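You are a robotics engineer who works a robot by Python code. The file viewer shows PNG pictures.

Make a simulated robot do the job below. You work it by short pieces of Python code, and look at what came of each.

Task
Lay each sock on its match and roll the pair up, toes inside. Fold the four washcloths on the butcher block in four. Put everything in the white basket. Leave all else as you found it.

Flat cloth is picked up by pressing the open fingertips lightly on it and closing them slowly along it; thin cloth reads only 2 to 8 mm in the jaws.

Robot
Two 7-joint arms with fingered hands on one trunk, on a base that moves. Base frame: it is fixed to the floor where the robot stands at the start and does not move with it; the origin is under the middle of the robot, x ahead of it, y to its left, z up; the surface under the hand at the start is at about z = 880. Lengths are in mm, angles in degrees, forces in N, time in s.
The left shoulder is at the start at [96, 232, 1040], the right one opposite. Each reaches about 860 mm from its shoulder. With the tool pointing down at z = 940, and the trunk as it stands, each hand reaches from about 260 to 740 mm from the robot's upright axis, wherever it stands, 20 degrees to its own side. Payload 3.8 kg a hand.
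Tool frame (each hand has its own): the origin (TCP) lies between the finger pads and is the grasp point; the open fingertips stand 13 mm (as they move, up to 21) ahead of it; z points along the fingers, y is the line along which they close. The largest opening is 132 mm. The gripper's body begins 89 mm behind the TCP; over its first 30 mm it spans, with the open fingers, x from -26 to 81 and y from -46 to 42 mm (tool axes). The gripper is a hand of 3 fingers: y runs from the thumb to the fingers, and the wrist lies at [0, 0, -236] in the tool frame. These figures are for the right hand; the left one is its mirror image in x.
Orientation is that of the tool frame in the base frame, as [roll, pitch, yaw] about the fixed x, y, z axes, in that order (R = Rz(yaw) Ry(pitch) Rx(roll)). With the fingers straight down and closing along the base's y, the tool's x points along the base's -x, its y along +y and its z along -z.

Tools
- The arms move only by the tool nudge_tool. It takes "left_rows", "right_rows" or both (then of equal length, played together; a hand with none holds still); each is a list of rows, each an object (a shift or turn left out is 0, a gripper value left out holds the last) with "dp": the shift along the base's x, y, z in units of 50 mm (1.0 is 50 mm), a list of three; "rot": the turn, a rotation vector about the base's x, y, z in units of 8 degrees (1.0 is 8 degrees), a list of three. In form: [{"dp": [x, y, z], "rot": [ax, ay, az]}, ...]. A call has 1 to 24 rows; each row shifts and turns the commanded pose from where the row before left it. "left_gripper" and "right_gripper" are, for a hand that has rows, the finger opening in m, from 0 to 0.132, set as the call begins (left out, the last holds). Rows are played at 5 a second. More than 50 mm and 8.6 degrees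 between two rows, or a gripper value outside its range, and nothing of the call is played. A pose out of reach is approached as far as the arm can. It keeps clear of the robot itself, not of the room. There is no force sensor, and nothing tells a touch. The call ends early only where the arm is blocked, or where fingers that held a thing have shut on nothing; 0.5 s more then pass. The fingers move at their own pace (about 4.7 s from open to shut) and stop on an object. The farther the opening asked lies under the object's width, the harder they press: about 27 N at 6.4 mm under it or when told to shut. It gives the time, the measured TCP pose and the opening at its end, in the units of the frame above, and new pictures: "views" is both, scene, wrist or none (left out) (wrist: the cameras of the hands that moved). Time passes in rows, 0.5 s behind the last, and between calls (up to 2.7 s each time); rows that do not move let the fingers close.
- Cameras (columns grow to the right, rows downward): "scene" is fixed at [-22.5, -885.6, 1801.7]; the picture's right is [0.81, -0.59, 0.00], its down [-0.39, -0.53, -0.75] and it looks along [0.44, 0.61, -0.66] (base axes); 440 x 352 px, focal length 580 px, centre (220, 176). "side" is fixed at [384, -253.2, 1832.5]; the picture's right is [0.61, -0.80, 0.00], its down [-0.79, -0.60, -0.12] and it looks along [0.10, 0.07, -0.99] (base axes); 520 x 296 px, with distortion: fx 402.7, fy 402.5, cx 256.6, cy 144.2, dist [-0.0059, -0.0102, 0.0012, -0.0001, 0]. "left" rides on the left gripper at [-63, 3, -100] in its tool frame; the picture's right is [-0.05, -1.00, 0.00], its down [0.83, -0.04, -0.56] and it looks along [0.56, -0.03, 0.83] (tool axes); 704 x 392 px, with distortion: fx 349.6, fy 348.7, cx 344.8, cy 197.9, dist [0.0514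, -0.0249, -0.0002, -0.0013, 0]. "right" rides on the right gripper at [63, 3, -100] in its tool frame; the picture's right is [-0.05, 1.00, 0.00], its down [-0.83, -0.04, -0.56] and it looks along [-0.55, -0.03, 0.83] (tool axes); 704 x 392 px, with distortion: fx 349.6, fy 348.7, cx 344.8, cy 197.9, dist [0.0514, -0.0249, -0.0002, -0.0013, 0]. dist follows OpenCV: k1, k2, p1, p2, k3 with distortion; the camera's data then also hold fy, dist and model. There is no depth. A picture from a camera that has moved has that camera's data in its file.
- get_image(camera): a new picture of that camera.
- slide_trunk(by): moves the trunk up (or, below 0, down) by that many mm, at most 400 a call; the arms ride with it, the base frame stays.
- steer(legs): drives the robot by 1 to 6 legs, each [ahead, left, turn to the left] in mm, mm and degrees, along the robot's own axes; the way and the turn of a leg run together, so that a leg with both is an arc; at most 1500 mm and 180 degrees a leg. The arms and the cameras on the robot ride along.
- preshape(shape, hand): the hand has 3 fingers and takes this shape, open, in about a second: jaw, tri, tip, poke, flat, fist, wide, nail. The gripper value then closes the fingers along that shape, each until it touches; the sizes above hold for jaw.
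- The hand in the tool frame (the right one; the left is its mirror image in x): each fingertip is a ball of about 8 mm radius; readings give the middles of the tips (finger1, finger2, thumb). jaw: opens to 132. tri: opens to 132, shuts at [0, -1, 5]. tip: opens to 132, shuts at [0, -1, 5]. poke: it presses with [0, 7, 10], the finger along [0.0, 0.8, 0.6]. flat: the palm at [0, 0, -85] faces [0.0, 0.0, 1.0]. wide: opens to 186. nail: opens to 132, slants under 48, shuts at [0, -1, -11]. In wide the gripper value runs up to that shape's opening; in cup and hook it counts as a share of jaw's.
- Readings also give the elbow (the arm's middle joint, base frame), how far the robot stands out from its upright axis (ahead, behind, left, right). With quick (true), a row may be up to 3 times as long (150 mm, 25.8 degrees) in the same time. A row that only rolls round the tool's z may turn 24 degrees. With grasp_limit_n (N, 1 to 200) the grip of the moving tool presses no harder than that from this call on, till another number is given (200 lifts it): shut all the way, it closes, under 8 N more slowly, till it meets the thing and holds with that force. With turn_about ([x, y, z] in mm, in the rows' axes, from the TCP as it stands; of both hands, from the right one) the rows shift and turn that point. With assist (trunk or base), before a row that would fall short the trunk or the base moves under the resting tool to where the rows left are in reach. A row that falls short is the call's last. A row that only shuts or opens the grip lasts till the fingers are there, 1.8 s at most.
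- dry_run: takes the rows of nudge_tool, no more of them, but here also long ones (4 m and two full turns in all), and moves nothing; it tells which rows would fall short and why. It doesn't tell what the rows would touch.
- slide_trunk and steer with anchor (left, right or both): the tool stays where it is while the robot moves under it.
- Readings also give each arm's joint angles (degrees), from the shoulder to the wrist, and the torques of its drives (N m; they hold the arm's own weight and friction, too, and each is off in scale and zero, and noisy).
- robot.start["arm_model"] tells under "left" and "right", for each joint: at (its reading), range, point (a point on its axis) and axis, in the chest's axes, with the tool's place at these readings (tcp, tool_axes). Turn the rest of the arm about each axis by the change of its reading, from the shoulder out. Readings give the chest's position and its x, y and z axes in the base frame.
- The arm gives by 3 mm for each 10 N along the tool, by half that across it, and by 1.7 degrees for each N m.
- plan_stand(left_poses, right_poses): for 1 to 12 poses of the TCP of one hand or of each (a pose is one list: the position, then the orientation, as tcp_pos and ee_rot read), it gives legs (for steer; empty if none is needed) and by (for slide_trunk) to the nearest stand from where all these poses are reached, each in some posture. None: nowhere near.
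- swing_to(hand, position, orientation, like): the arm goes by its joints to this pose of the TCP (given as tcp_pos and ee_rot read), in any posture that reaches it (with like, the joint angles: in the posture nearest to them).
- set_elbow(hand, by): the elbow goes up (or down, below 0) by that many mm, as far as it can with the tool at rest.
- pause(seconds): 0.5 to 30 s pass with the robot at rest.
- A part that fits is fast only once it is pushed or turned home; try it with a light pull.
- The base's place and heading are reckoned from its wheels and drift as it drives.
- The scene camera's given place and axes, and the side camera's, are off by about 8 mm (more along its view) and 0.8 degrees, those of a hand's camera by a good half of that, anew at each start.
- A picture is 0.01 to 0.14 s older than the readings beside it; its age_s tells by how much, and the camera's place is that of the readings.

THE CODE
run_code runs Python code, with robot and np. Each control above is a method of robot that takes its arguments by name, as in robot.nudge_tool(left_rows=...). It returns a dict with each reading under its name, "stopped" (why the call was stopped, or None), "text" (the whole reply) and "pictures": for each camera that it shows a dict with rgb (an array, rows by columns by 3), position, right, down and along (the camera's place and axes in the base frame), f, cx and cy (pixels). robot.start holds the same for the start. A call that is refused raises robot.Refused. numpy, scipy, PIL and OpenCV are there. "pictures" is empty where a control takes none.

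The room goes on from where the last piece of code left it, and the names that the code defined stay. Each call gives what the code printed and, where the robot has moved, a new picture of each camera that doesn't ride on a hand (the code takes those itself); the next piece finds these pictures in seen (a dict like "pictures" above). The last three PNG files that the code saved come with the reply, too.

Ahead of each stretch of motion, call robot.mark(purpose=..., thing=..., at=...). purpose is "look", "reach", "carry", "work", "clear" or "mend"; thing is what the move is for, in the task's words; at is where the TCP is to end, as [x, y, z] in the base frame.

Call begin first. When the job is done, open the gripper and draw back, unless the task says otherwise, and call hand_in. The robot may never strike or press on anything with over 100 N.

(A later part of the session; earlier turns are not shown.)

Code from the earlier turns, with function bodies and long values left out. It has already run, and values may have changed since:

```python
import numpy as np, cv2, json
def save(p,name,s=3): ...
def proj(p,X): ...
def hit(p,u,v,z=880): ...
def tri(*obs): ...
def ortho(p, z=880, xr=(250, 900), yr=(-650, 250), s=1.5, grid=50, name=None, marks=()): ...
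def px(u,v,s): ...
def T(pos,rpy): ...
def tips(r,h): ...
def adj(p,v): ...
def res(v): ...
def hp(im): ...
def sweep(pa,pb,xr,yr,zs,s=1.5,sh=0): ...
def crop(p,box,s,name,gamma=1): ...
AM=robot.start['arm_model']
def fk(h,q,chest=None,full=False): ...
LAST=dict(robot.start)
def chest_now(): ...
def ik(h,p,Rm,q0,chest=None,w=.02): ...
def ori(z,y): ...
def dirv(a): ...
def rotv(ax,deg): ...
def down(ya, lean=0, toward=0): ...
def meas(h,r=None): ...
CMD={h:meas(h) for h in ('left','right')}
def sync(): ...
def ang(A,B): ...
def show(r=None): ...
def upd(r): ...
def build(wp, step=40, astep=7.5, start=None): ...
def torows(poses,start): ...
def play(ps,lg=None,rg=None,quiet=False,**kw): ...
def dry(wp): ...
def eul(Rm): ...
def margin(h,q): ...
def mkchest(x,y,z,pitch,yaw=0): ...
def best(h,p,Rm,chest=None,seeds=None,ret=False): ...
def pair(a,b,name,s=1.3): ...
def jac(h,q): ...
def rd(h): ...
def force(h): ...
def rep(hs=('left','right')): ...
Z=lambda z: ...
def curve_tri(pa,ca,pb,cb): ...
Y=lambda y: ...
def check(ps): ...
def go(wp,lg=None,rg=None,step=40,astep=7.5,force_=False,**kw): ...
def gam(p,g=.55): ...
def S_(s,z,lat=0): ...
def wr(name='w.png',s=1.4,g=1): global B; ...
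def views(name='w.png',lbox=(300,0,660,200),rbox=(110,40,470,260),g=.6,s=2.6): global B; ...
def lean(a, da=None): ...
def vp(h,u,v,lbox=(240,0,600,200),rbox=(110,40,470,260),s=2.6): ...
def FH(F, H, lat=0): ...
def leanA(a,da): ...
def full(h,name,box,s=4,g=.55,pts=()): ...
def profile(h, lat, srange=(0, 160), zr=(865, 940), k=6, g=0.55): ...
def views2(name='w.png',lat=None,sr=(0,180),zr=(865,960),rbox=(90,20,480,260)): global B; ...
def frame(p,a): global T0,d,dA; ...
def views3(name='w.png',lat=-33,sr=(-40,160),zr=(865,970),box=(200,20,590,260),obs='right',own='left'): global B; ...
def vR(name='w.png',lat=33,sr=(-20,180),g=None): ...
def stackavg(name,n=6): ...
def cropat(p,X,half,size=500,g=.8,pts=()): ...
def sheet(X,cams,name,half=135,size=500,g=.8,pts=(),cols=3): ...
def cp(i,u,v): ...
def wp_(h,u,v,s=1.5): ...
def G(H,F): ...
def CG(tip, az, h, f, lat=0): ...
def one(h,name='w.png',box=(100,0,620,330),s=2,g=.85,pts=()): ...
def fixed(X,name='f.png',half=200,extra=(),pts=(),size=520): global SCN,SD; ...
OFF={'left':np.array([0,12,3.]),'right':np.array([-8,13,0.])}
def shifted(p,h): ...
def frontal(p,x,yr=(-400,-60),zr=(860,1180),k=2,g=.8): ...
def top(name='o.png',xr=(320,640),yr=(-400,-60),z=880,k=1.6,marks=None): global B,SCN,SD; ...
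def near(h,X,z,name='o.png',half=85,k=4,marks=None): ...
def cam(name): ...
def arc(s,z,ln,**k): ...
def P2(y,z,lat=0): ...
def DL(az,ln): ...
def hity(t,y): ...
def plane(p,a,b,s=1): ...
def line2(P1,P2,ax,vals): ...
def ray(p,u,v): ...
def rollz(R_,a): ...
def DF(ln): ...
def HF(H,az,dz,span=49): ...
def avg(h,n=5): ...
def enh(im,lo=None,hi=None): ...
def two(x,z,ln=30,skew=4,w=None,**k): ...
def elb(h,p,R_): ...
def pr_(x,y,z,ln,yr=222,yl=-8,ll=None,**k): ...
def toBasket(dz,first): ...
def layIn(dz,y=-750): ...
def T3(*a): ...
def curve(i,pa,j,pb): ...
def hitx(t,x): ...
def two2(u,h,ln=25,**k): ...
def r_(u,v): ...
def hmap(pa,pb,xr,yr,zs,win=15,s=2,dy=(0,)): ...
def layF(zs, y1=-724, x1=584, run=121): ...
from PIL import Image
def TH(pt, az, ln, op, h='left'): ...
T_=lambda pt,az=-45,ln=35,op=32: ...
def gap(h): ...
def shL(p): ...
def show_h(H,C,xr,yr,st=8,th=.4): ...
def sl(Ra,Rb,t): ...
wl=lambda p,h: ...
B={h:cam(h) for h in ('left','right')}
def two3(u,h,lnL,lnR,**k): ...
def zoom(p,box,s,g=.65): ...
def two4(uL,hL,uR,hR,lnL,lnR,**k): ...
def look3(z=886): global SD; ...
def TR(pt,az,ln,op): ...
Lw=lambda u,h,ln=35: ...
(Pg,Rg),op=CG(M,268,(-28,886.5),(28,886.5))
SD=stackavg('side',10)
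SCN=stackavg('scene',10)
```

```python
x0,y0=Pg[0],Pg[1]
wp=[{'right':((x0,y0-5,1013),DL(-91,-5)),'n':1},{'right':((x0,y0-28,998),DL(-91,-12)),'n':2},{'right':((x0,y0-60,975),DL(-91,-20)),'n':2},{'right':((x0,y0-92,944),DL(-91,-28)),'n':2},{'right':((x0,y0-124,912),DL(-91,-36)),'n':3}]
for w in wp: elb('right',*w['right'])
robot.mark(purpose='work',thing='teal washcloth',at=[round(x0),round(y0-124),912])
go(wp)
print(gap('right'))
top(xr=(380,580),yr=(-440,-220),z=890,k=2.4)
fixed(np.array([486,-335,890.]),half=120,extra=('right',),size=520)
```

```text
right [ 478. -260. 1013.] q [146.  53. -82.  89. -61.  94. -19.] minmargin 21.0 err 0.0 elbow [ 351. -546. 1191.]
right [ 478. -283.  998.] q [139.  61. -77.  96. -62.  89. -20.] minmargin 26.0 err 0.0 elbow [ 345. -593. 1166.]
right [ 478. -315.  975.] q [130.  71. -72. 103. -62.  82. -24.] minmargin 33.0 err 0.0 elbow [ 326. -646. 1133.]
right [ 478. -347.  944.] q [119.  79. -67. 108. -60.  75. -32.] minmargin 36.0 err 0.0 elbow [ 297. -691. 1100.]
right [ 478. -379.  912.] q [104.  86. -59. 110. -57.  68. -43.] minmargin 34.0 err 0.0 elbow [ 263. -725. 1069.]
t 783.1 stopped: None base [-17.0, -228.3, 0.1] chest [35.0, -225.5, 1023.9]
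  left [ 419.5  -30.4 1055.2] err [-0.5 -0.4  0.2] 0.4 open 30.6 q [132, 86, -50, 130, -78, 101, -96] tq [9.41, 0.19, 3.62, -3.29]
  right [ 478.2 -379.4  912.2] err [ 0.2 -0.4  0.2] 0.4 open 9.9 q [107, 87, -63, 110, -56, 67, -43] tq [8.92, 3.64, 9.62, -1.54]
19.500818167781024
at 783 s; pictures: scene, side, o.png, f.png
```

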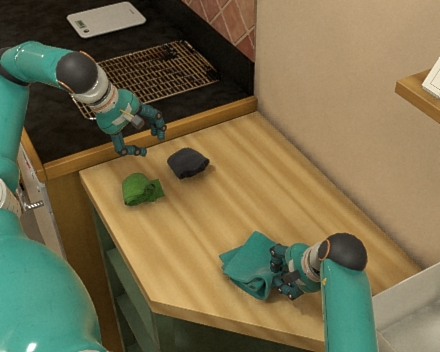

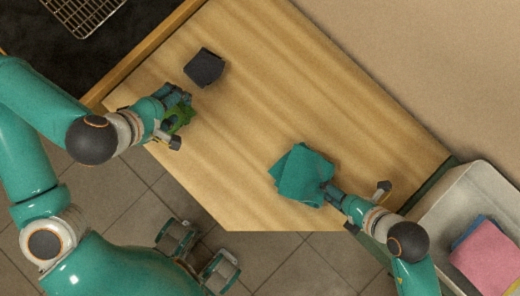

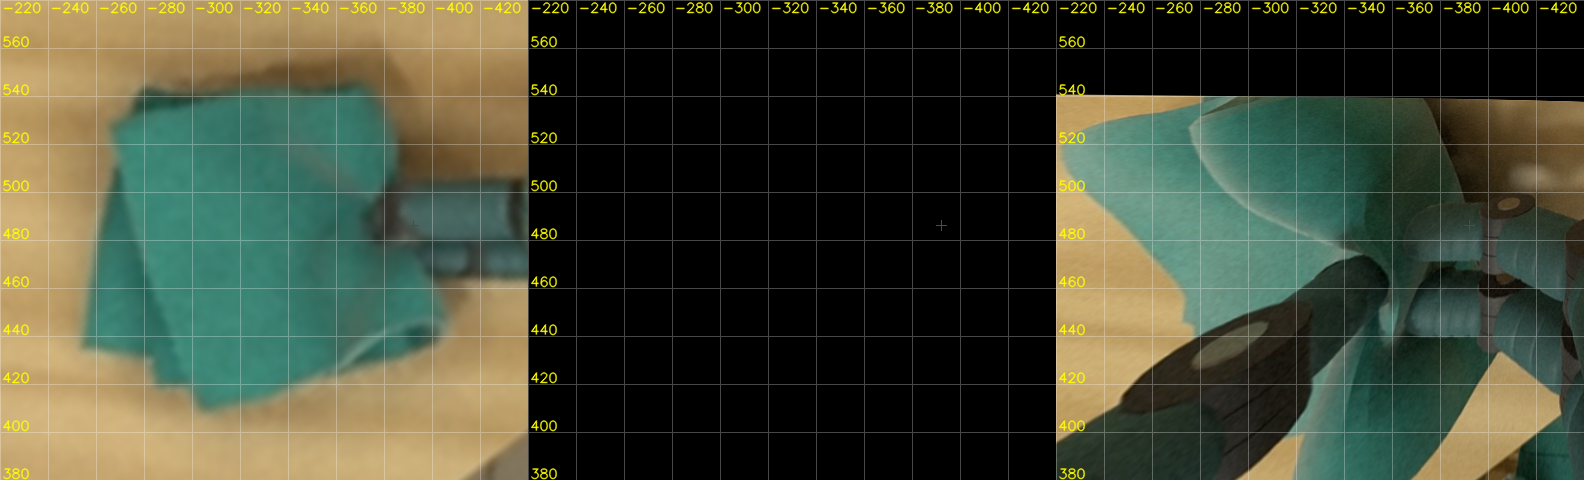

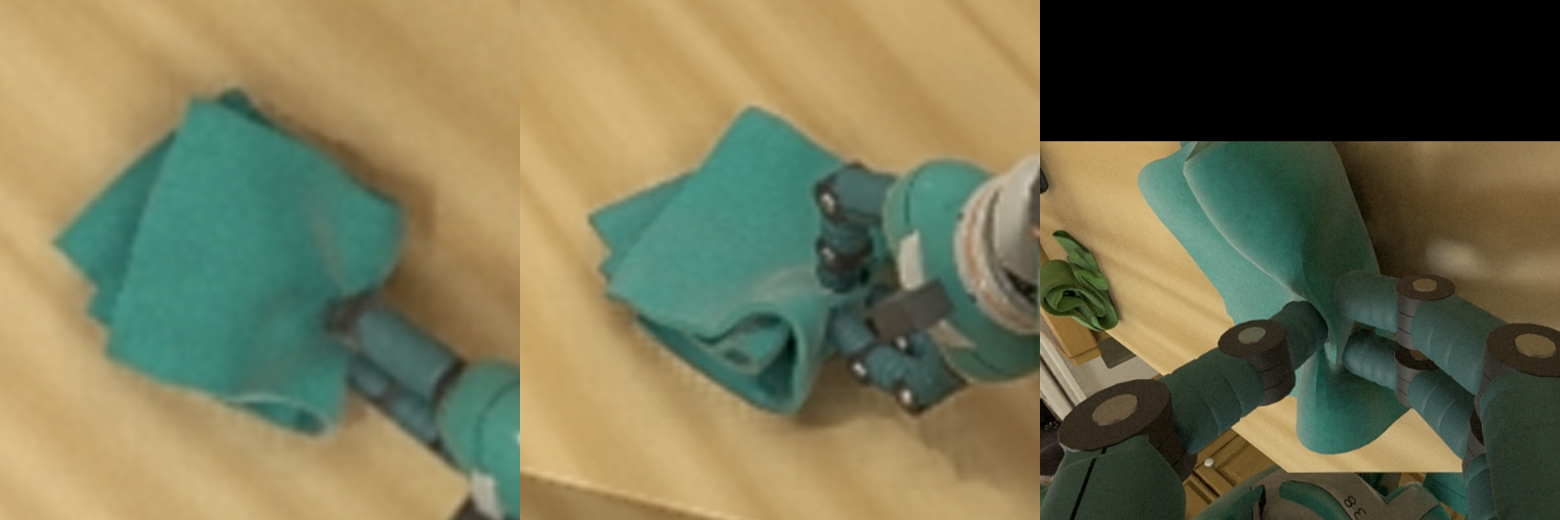

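```python
robot.mark(purpose='clear',thing='teal washcloth',at=[478,-410,965])
p,R=CMD['right']
go([{'right':(p+Z(1),R),'n':5}],rg=36,grasp_limit_n=200,quiet=True)
go([{'right':(p+np.array([0,-16,6]),R),'n':2},{'right':(p+np.array([0,-30,28]),DL(-91,-33)),'n':2},{'right':(p+np.array([0,-32,60]),DL(-91,-30)),'n':2}])
top(xr=(380,580),yr=(-440,-220),z=890,k=2.4)
fixed(np.array([486,-335,890.]),half=120,extra=('right',),size=520)
```

```text
t 786.7 stopped: None base [-17.0, -228.2, 0.1] chest [35.1, -225.2, 1023.9]
  left [ 419.7  -30.2 1055.1] err [-0.3 -0.2  0.1] 0.4 open 30.6 q [132, 86, -50, 130, -78, 101, -96] tq [8.99, 0.48, 3.69, -3.03]
  right [ 477.9 -410.7  971.5] err [-0.1  0.3 -0.5] 0.3 open 36.7 q [114, 87, -60, 105, -55, 81, -40] tq [9.36, 2.43, 9.13, -2.24]
at 787 s; pictures: scene, side, o.png, f.png
```

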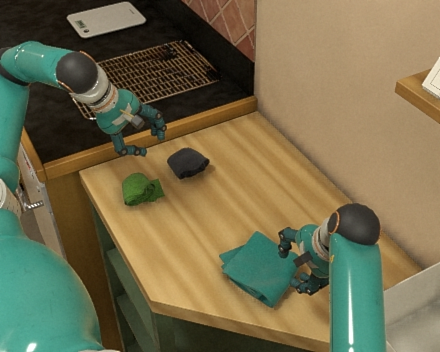

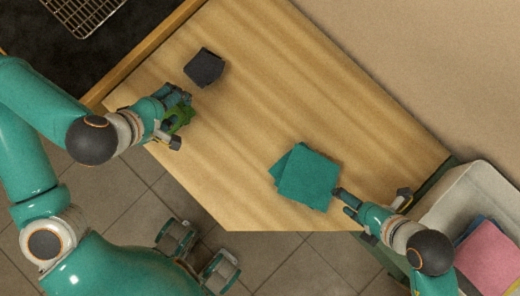

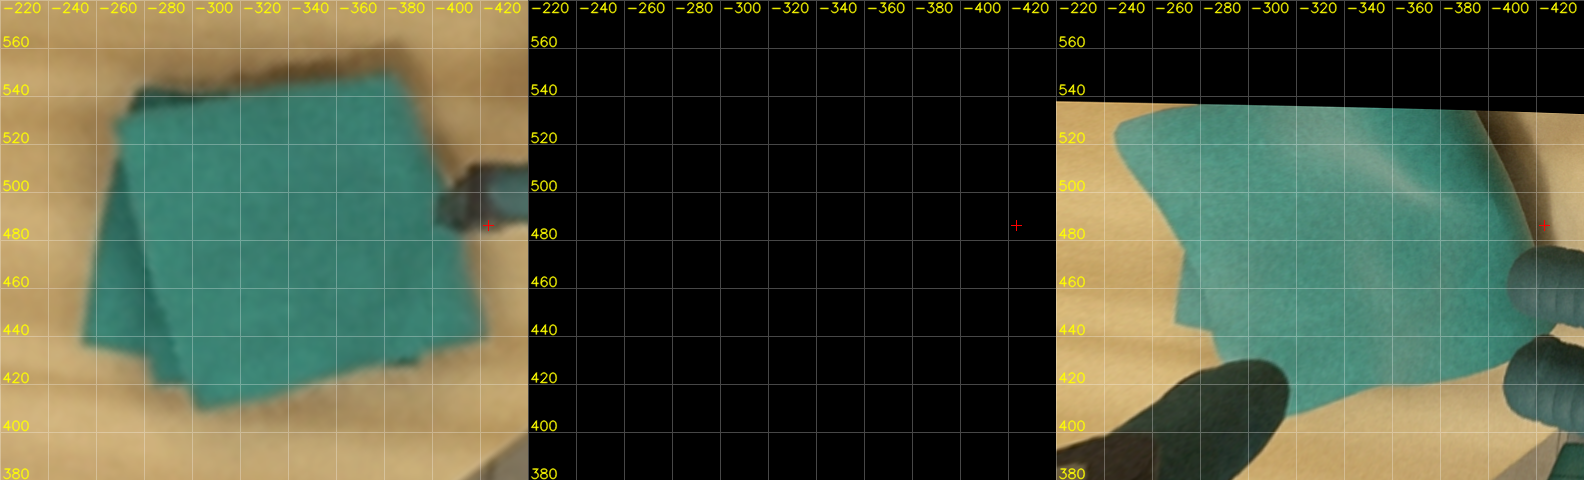

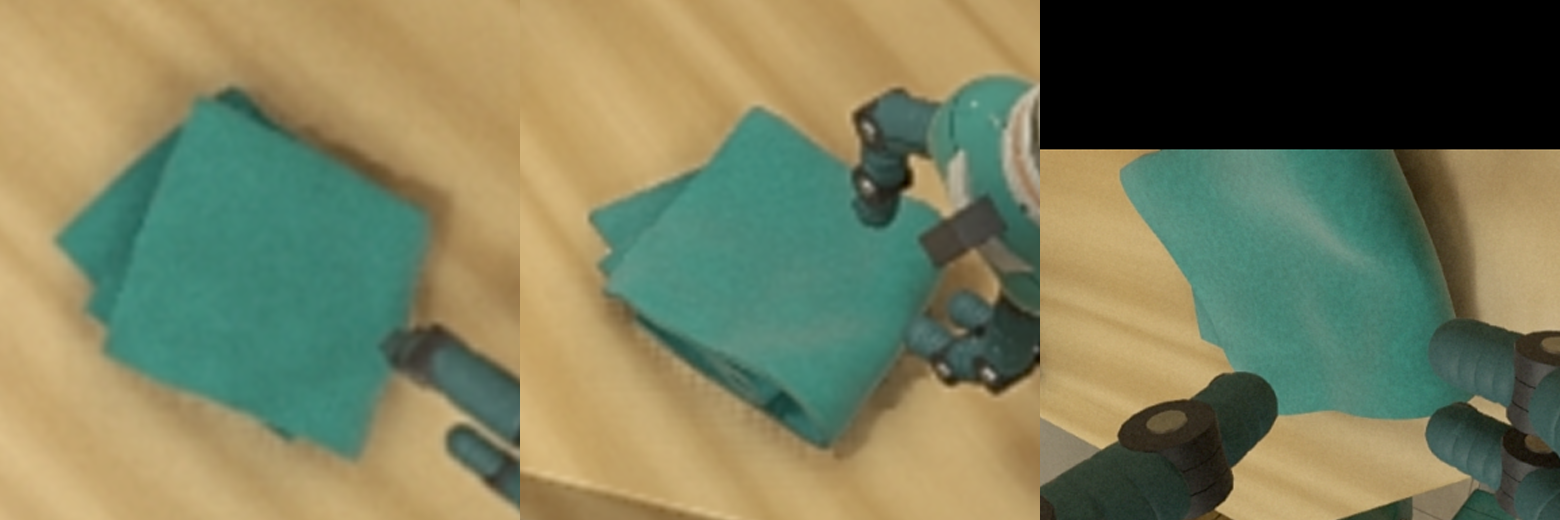

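```python
SD=stackavg('side',24);SCN=stackavg('scene',24)
def enh(im,lo=30,hi=150):
    g=im[...,1].astype(float);g=np.clip((g-lo)/(hi-lo),0,1)*255
    return np.repeat(g[...,None],3,2).astype(np.uint8)
a=ortho(SD,886,(395,565),(-435,-240),4.5,grid=0)
b=ortho(SCN,884,(395,565),(-435,-240),4.5,grid=0)
a2=ortho(SD,886,(395,565),(-435,-240),4.5,grid=20)
Image.fromarray(np.hstack([enh(a,60,150),enh(b,40,170)])).save('e.png')
Image.fromarray(np.hstack([a2,ortho(gam(SCN,.8),884,(395,565),(-435,-240),4.5,grid=20)])).save('e2.png')
```

```text
at 787 s; pictures: e.png, e2.png
```

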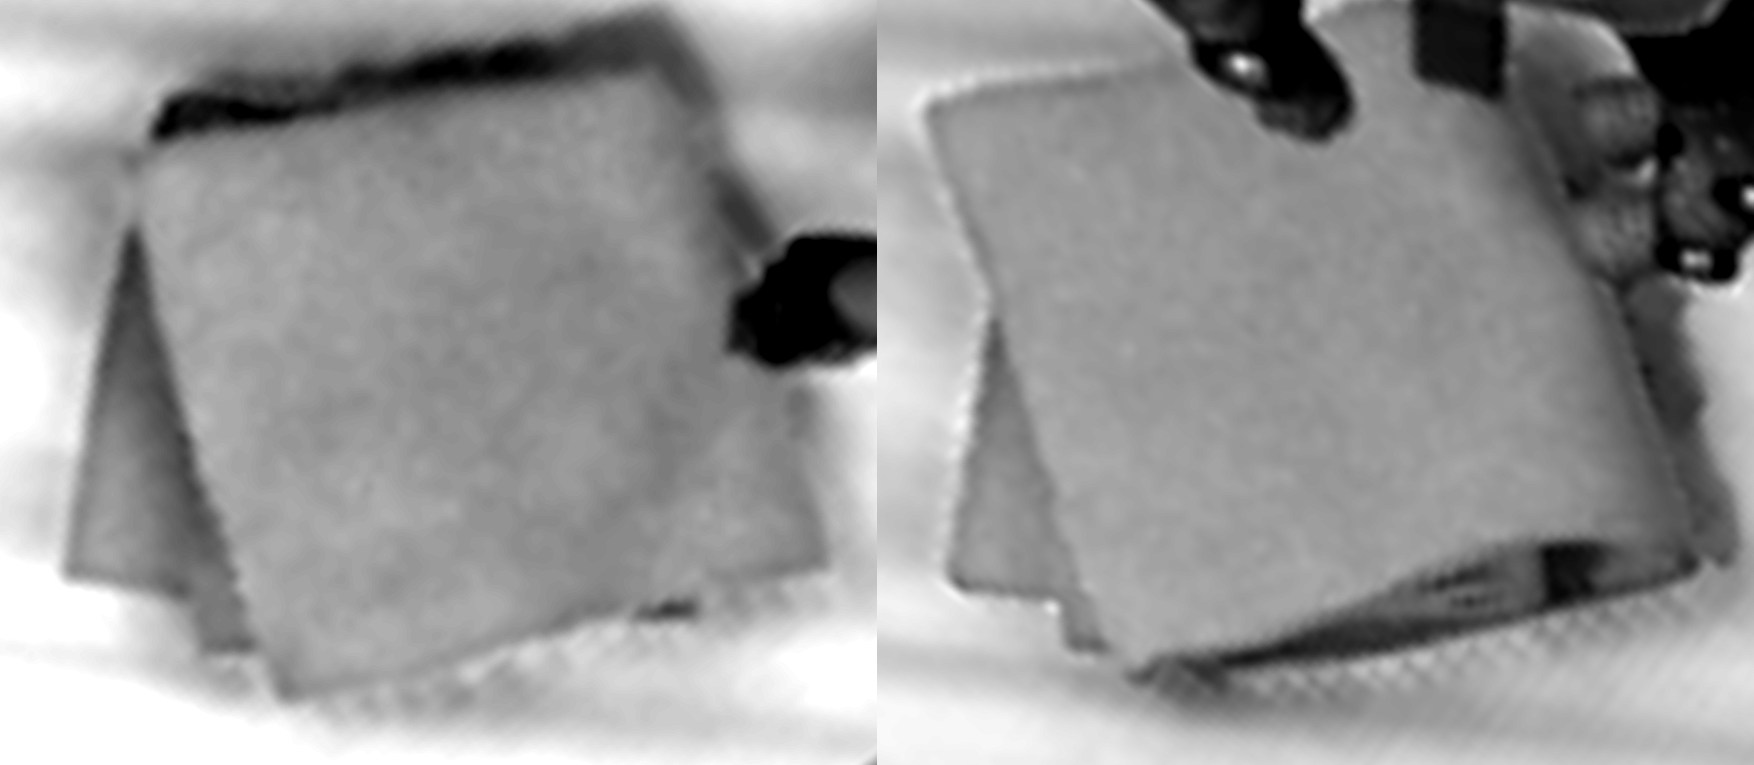

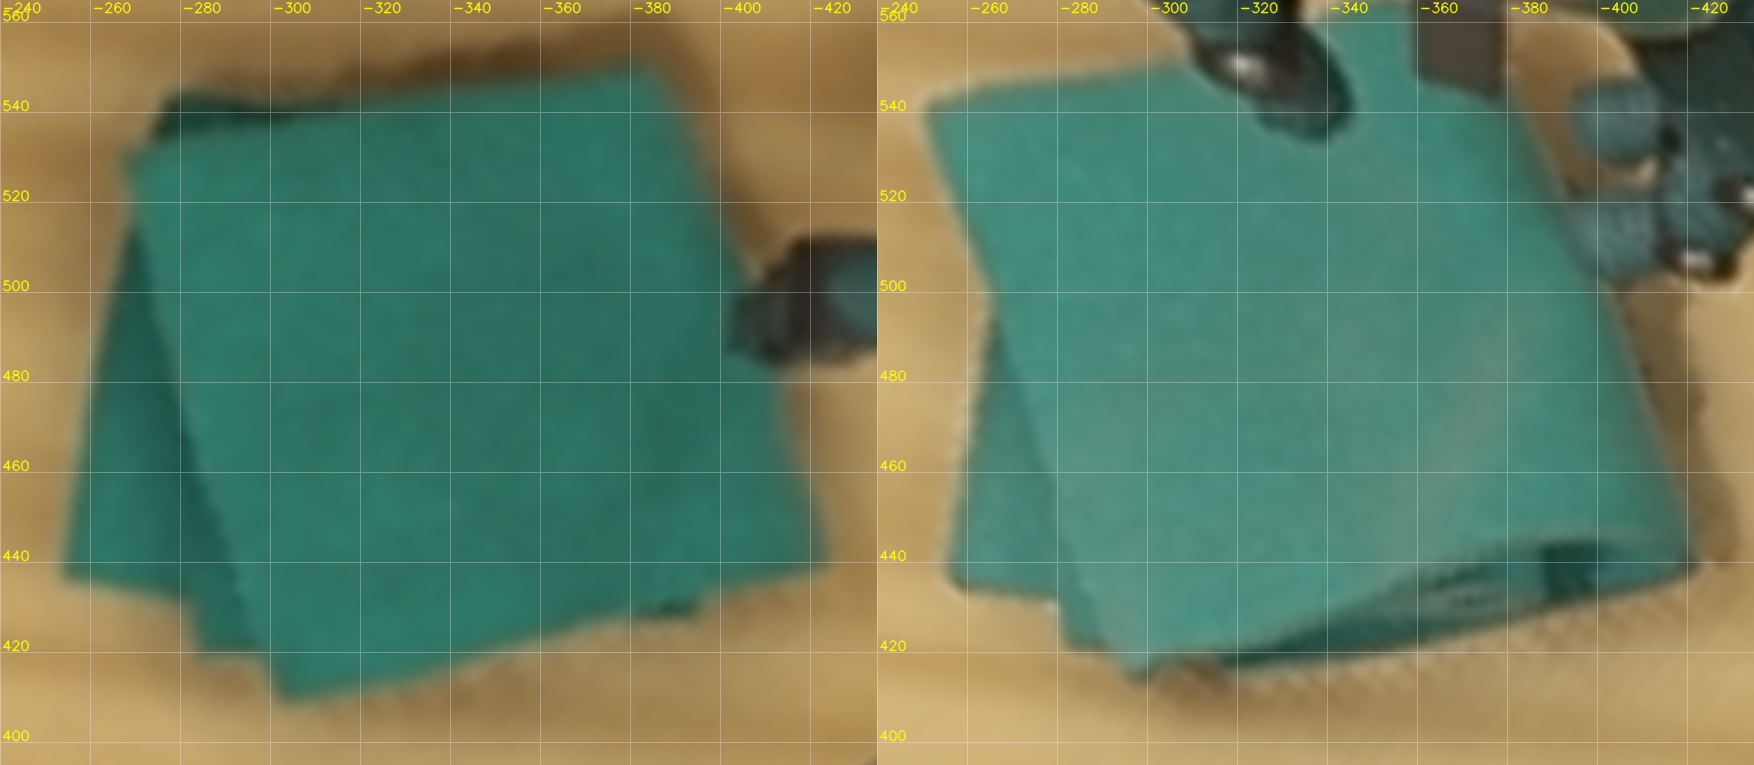

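```python
tip=np.array([416,-273,0.])+OFF['right']
(Pg,Rg),op=CG(tip,-58,(0,884.8),(56,898));print(Pg,op)
elb('right',Pg,Rg)
wp=[{'right':((462,-360,968),DL(-78,-12)),'n':3},{'right':(Pg+np.array([2,-8,48]),DL(-62,8)),'n':3},{'right':(Pg+Z(26),Rg),'n':1}]
robot.mark(purpose='mend',thing='teal washcloth',at=list(Pg.round()))
go(wp,rg=op)
B['right']=avg('right',5)
Image.fromarray(zoom(B['right'],(100,0,600,392),2)).save('z1.png')
th=tip-OFF['right'];mk=[th,th+56*dirv(-58)+12*dirv(32),th+56*dirv(-58)-12*dirv(32)]
ortho(gam(shifted(B['right'],'right'),.7),888,(385,485),(-350,-235),7,grid=10,name='z2.png',marks=mk);
```

```text
[ 422.80642393 -283.69523147  896.00939343] 41.53468519076127
right [ 423. -284.  896.] q [143.  50. -90. 113. -74.  90. -32.] minmargin 25.0 err 0.0 elbow [ 365. -532. 1173.]
t 788.7 stopped: None base [-17.0, -228.2, 0.1] chest [35.2, -225.3, 1022.7]
  left [ 419.7  -30.1 1054.6] err [-0.3 -0.1 -0.4] 0.3 open 30.6 q [132, 86, -50, 130, -78, 101, -96] tq [9.61, 0.61, 4.0, -3.4]
  right [ 422.6 -283.1  921.5] err [-0.2  0.6 -0.5] 0.4 open 41.8 q [137, 49, -79, 111, -76, 100, -31] tq [12.28, 2.61, 8.26, -2.44]
at 789 s; pictures: scene, side, z1.png, z2.png
```

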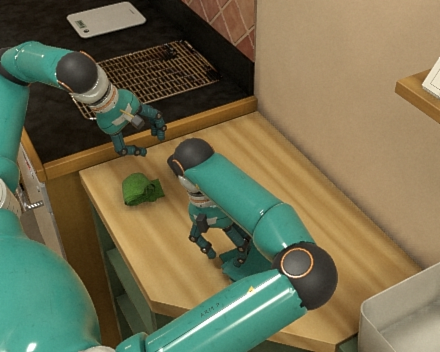

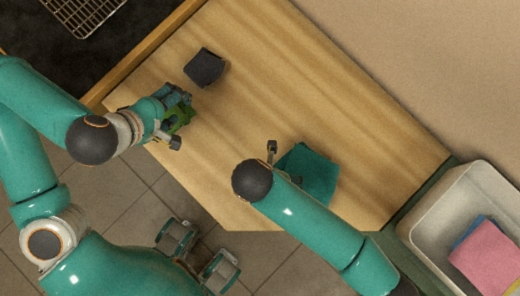

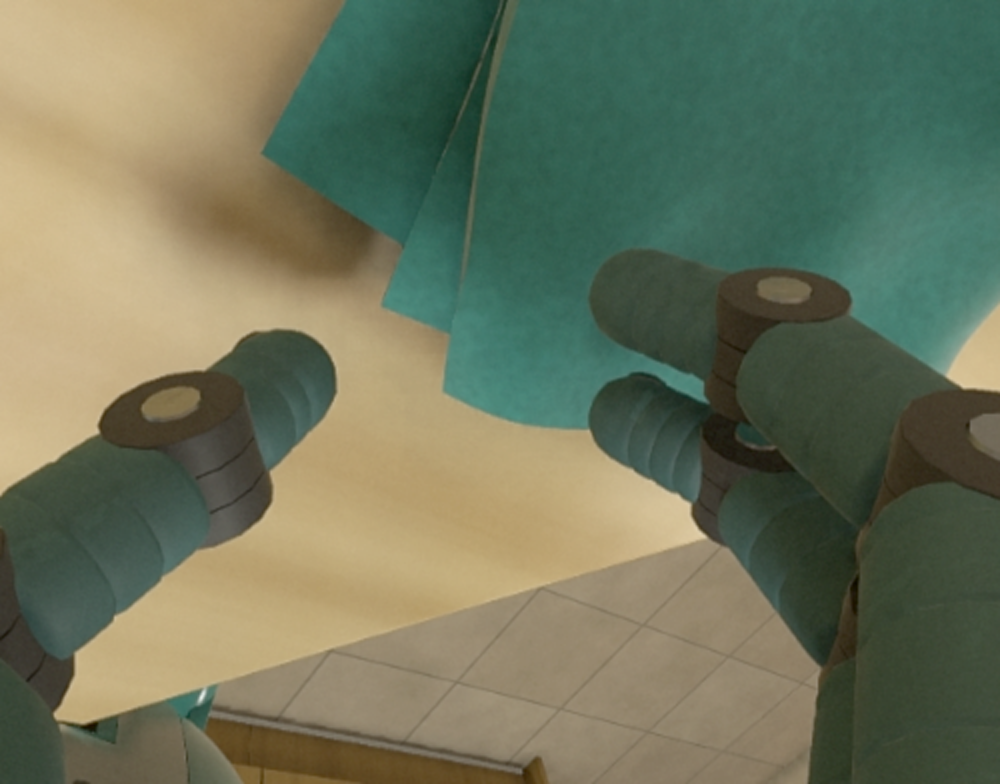

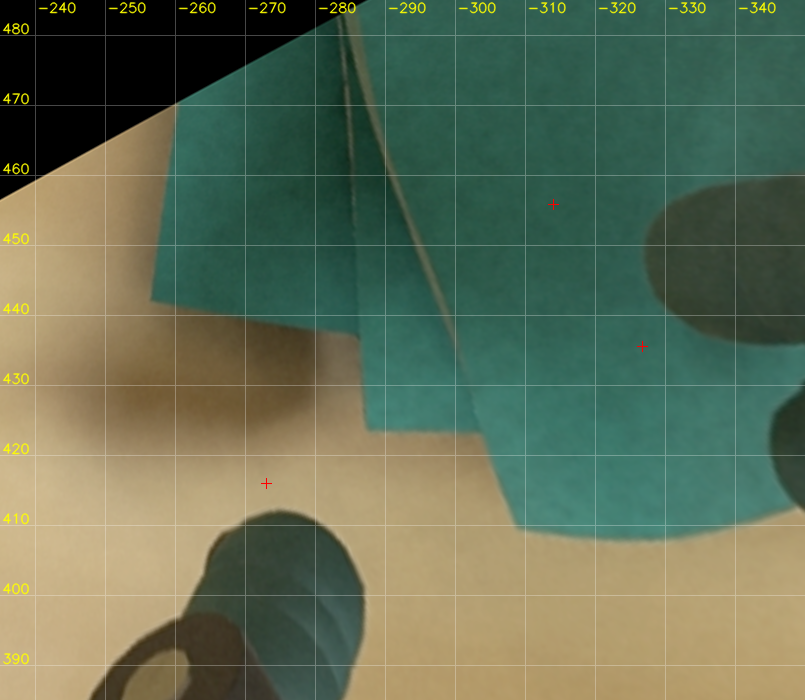

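```python
tip=np.array([419,-275,0.])+OFF['right']
(Pg,Rg),op=CG(tip,-58,(0,884.8),(56,898))
go([{'right':(Pg+Z(7),Rg),'n':1},{'right':(Pg,Rg),'n':2}],quiet=True)
go([{'right':(Pg,Rg),'n':3},{'right':(Pg+Z(2.5),Rg),'n':3},{'right':(Pg+Z(2.5),Rg),'n':3}],rg=0,grasp_limit_n=25)
print(gap('right'))
B['right']=avg('right',4);z1=zoom(B['right'],(130,0,560,330),1.8)
go([{'right':(Pg+np.array([0,-2,14]),Rg),'n':2},{'right':(Pg+np.array([2,-10,40]),Rg),'n':2}])
print(gap('right'))
fixed(np.array([450,-310,900.]),half=120,size=560)
B['right']=avg('right',4);Image.fromarray(np.hstack([z1,zoom(B['right'],(130,0,560,330),1.8)])).save('z1.png')
```

```text
t 793.7 stopped: None base [-17.0, -228.2, 0.1] chest [35.4, -225.2, 1023.5]
  left [ 419.4  -30.3 1055.3] err [-0.6 -0.3  0.3] 0.4 open 30.6 q [132, 86, -50, 130, -78, 101, -96] tq [9.07, 0.74, 3.78, -3.21]
  right [ 426.5 -285.4  899.8] err [0.7 0.3 1.3] 0.4 open 0.0 q [135, 49, -80, 112, -78, 98, -30] tq [10.32, 1.96, 7.34, -1.66]
13.36431208602795
t 795.0 stopped: None base [-17.0, -228.2, 0.1] chest [35.5, -225.3, 1023.5]
  left [ 419.5  -30.3 1055.3] err [-0.5 -0.3  0.3] 0.4 open 30.6 q [132, 86, -50, 130, -78, 101, -96] tq [8.92, 0.83, 3.66, -3.06]
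  right [ 428.1 -296.   936.2] err [ 0.3 -0.3  0.2] 0.2 open 0.0 q [137, 52, -77, 111, -75, 102, -33] tq [11.7, 1.91, 8.31, -3.1]
11.155832364462565
at 795 s; pictures: scene, side, f.png, z1.png
```

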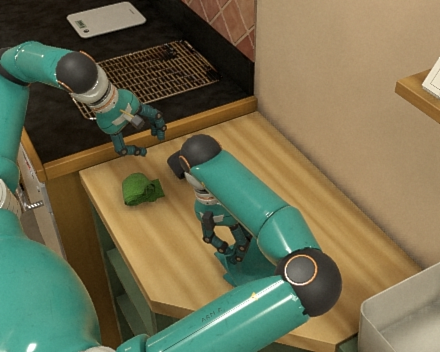

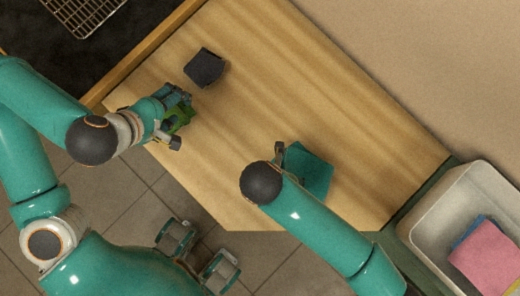

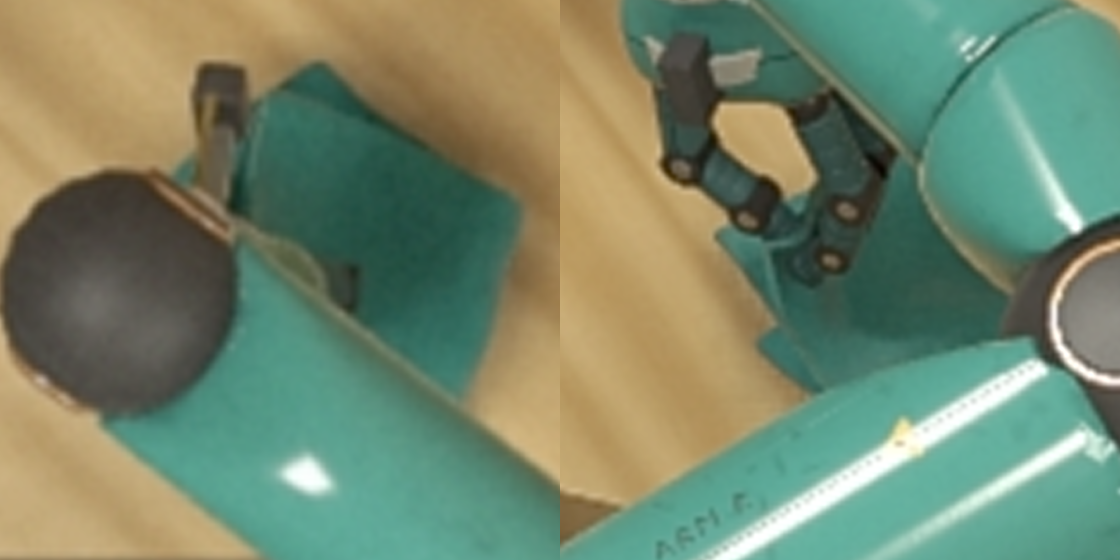

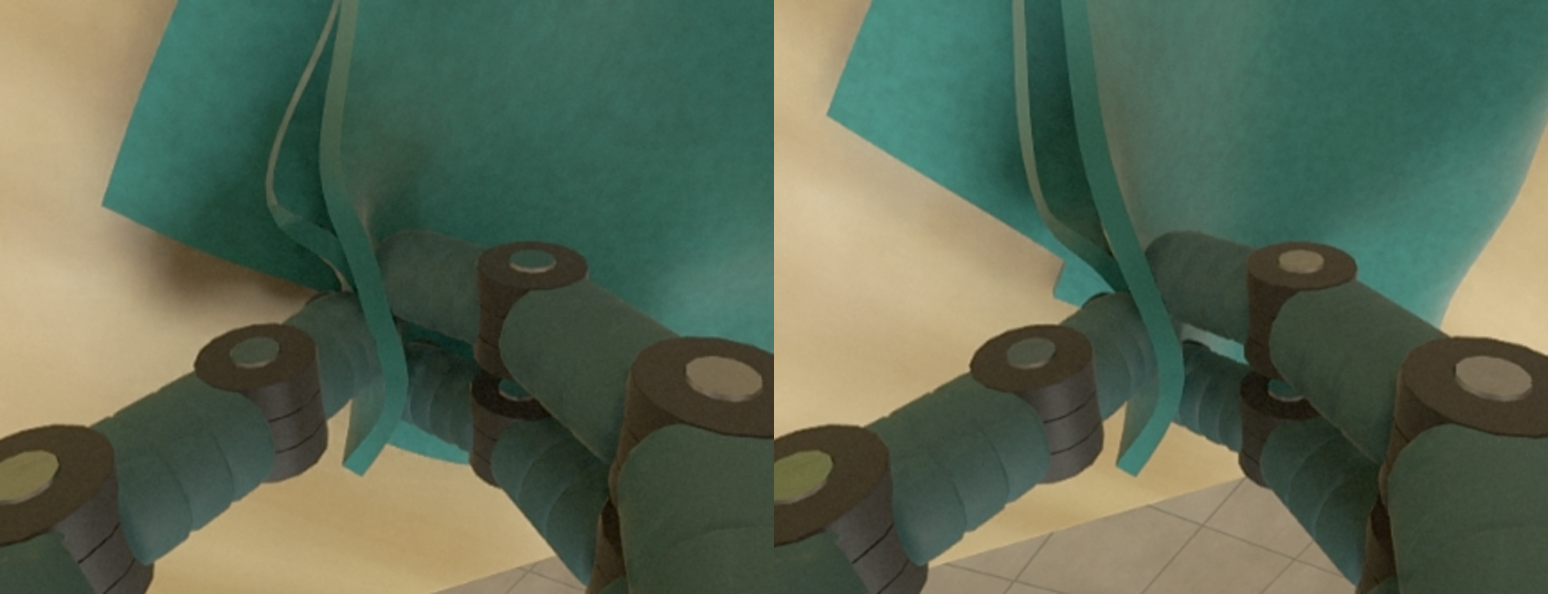

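```python
robot.mark(purpose='mend',thing='teal washcloth',at=[434,-385,984])
go([{'right':((430,-330,966),DL(-60,6)),'n':2},{'right':((434,-385,984),DL(-64,-4)),'n':3}])
print(gap('right'))
fixed(np.array([470,-350,910.]),half=140,size=600)
B['right']=avg('right',4);Image.fromarray(zoom(B['right'],(0,0,704,392),1.8)).save('z1.png')
```

```text
t 796.5 stopped: None base [-17.0, -228.2, 0.1] chest [35.5, -225.2, 1023.5]
  left [ 419.5  -30.2 1055.2] err [-0.5 -0.2  0.2] 0.4 open 30.6 q [132, 86, -50, 130, -78, 101, -96] tq [9.27, 0.25, 3.54, -3.3]
  right [ 433.9 -384.7  984.2] err [-0.1  0.3  0.2] 0.3 open 0.0 q [133, 74, -70, 109, -63, 100, -46] tq [10.34, 0.97, 7.96, -3.19]
11.162586917821558
at 797 s; pictures: scene, side, f.png, z1.png
```

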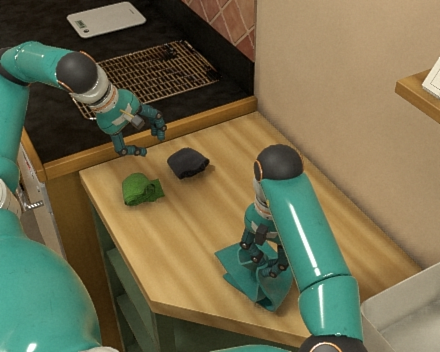

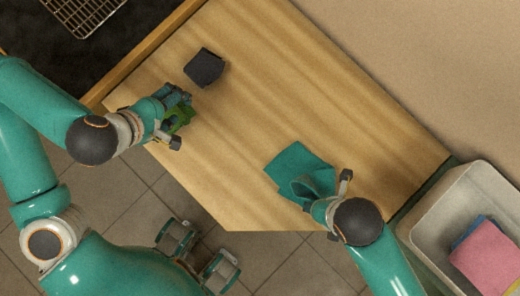

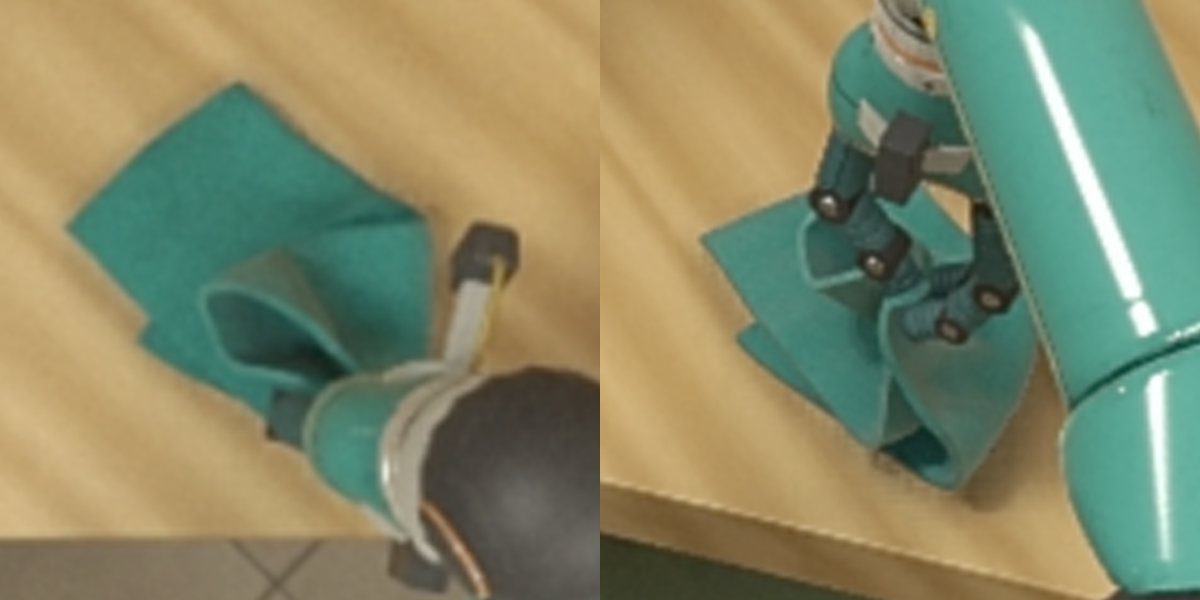

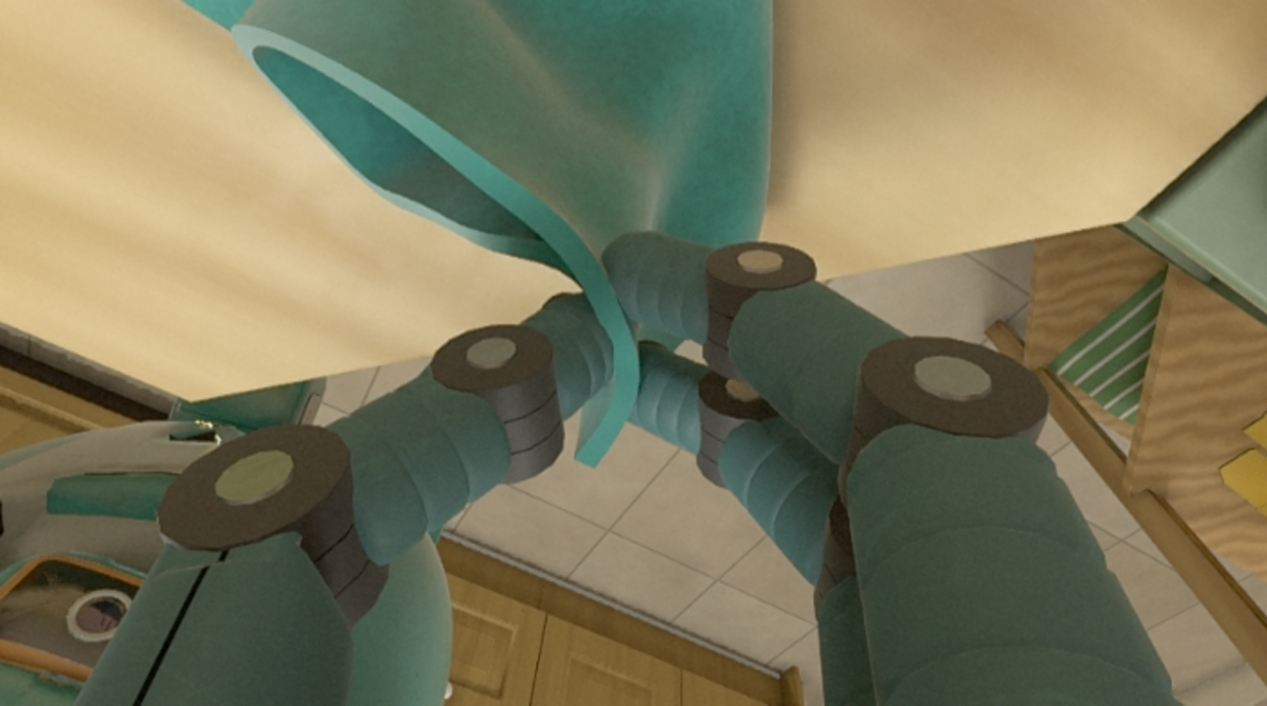

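```python
def orth2(name='o.png',xr=(380,590),yr=(-480,-220),z=882,k=3.0):
    global SD,SCN
    SD=stackavg('side',8);SCN=stackavg('scene',8)
    Image.fromarray(np.hstack([ortho(gam(p,.75),z,xr,yr,k,grid=20) for p in (SD,SCN)])).save(name)
orth2()
```

```text
at 797 s; pictures: o.png
```

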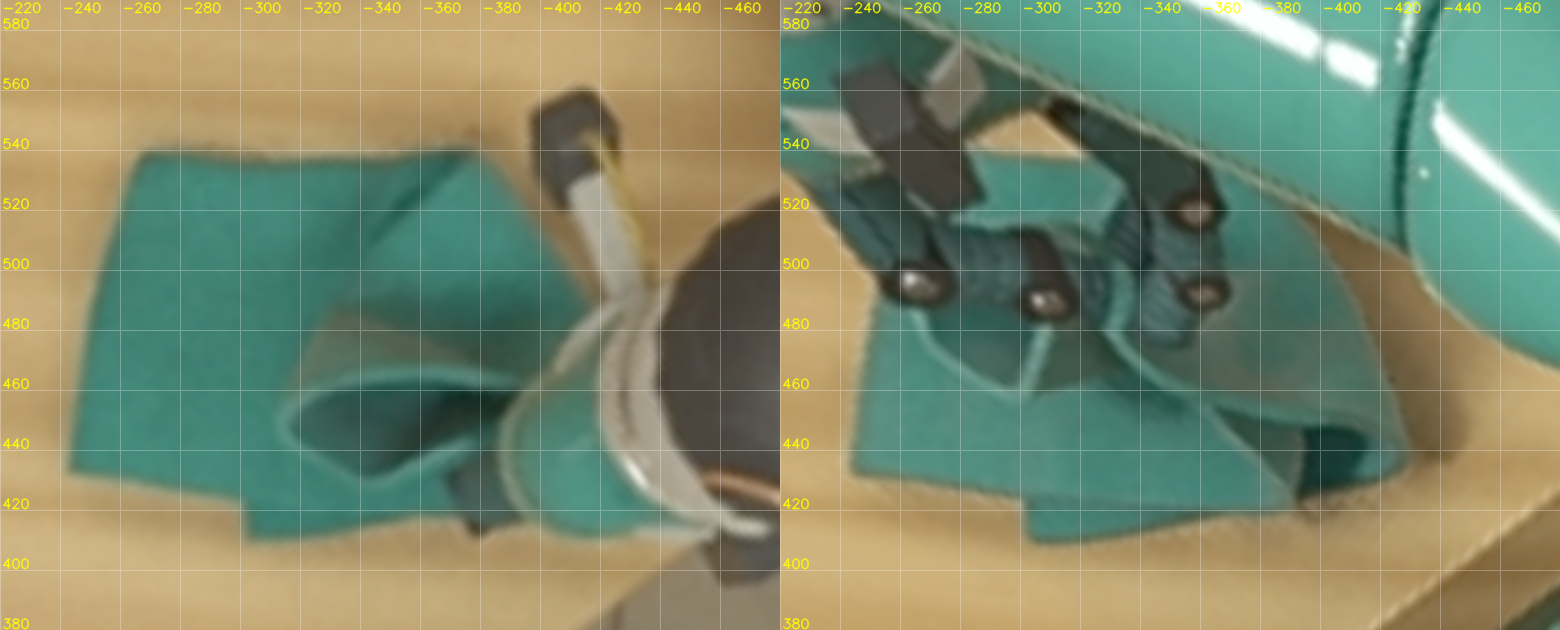

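```python
print(AM['right']['range'],AM['left']['range'])
wp=[{'right':((445,-378,1060),down(-56,8,-40)),'n':3},{'right':((460,-355,1150),down(-40,22,-30)),'n':3},{'right':((470,-335,1222),down(-20,34,-20)),'n':3}]
for w in wp: elb('right',*w['right'])
print(check(build(wp)))
for y in (-260,-290):
    for ln in (50,60,66):
        elb('left',(490,y,1000),down(53,ln,-38))
```

```text
[[-66.0, 170.0], [-23.0, 147.0], [-147.0, 147.0], [2.0, 144.0], [-164.0, 164.0], [-115.0, 115.0], [-172.0, 172.0]] [[-66.0, 170.0], [-23.0, 147.0], [-147.0, 147.0], [2.0, 144.0], [-164.0, 164.0], [-115.0, 115.0], [-172.0, 172.0]]
right [ 445. -378. 1060.] q [154.  68. -84. 102. -62. 104. -56.] minmargin 11.0 err 0.0 elbow [ 298. -618. 1216.]
right [ 460. -355. 1150.] q [164.  60. -83.  93. -69. 112. -74.] minmargin 3.0 err 0.0 elbow [ 288. -572. 1260.]
right [ 470. -335. 1222.] q [168.  55. -79.  87. -79. 114. -96.] minmargin 1.0 err 0.0 elbow [ 278. -547. 1281.]
True
left [ 490. -260. 1000.] q [ 125.   59.  -62.  127. -114.   73.  -24.] minmargin 17.0 err 0.0 elbow [ 366.  146. 1105.]
left [ 490. -260. 1000.] q [ 117.   59.  -59.  134. -129.   73.  -19.] minmargin 10.0 err 0.0 elbow [ 367.  159. 1071.]
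left [ 490. -260. 1000.] q [ 110.   58.  -55.  137. -139.   74.  -18.] minmargin 7.0 err 0.0 elbow [ 368.  162. 1036.]
left [ 490. -290. 1000.] q [ 128.   53.  -65.  124. -116.   74.  -21.] minmargin 20.0 err 0.0 elbow [ 377.  116. 1112.]
left [ 490. -290. 1000.] q [ 122.   55.  -65.  131. -131.   73.  -15.] minmargin 13.0 err 0.0 elbow [ 378.  129. 1087.]
left [ 490. -290. 1000.] q [ 117.   54.  -63.  134. -141.   73.  -13.] minmargin 10.0 err 0.0 elbow [ 380.  134. 1063.]
at 797 s; pictures: scene, side
```

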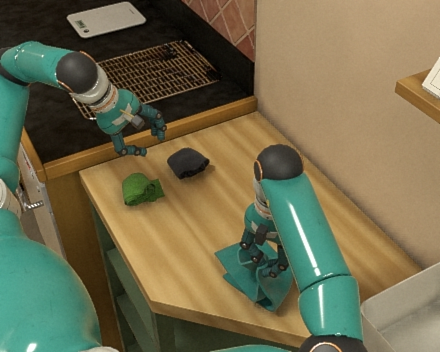

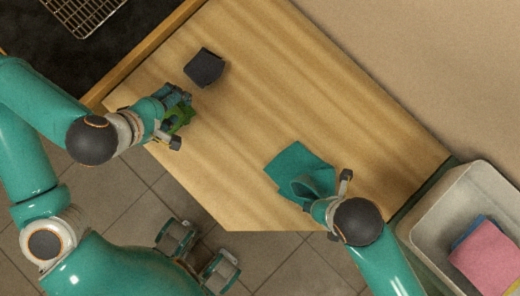

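```python
wp[0]['left']=((415,-60,1060),down(16,34,-15))
wp[1]['left']=((408,-115,1065),down(32,43,-28))
wp[2]['left']=((405,-165,1065),down(45,52,-40))
for w in wp: elb('left',*w['left'])
robot.mark(purpose='mend',thing='teal washcloth',at=[470,-335,1222])
go(wp,lg=44,rg=0,grasp_limit_n=25)
print(gap('right'))
fixed(np.array([470,-320,1040.]),half=220,size=600)
B['right']=avg('right',3);B['left']=avg('left',3)
Image.fromarray(np.vstack([zoom(B['left'],(0,0,704,392),1.3,.8),zoom(B['right'],(0,0,704,392),1.3,.8)])).save('z1.png')
```

```text
left [ 415.  -60. 1060.] q [137.  87. -55. 133. -77.  93. -82.] minmargin 11.0 err 0.0 elbow [ 251.  254. 1158.]
left [ 408. -115. 1065.] q [130.  82. -45. 138. -83.  86. -56.] minmargin 6.0 err 0.0 elbow [ 274.  244. 1143.]
left [ 405. -165. 1065.] q [118.  76. -35. 142. -93.  80. -35.] minmargin 2.0 err 0.0 elbow [ 302.  233. 1109.]
t 799.4 stopped: None base [-17.0, -228.2, 0.1] chest [35.6, -225.2, 1023.4]
  left [ 404.3 -164.9 1065.2] err [-0.7  0.1  0.2] 0.5 open 44.2 q [127, 81, -46, 142, -92, 73, -35] tq [8.7, 1.97, 3.76, -3.57]
  right [ 469.9 -334.4 1222.2] err [-0.1  0.6  0.2] 0.2 open 0.0 q [167, 55, -77, 87, -80, 115, -96] tq [8.75, 1.07, 5.91, -4.08]
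10.854988140195157
at 802 s; pictures: scene, side, f.png, z1.png
```

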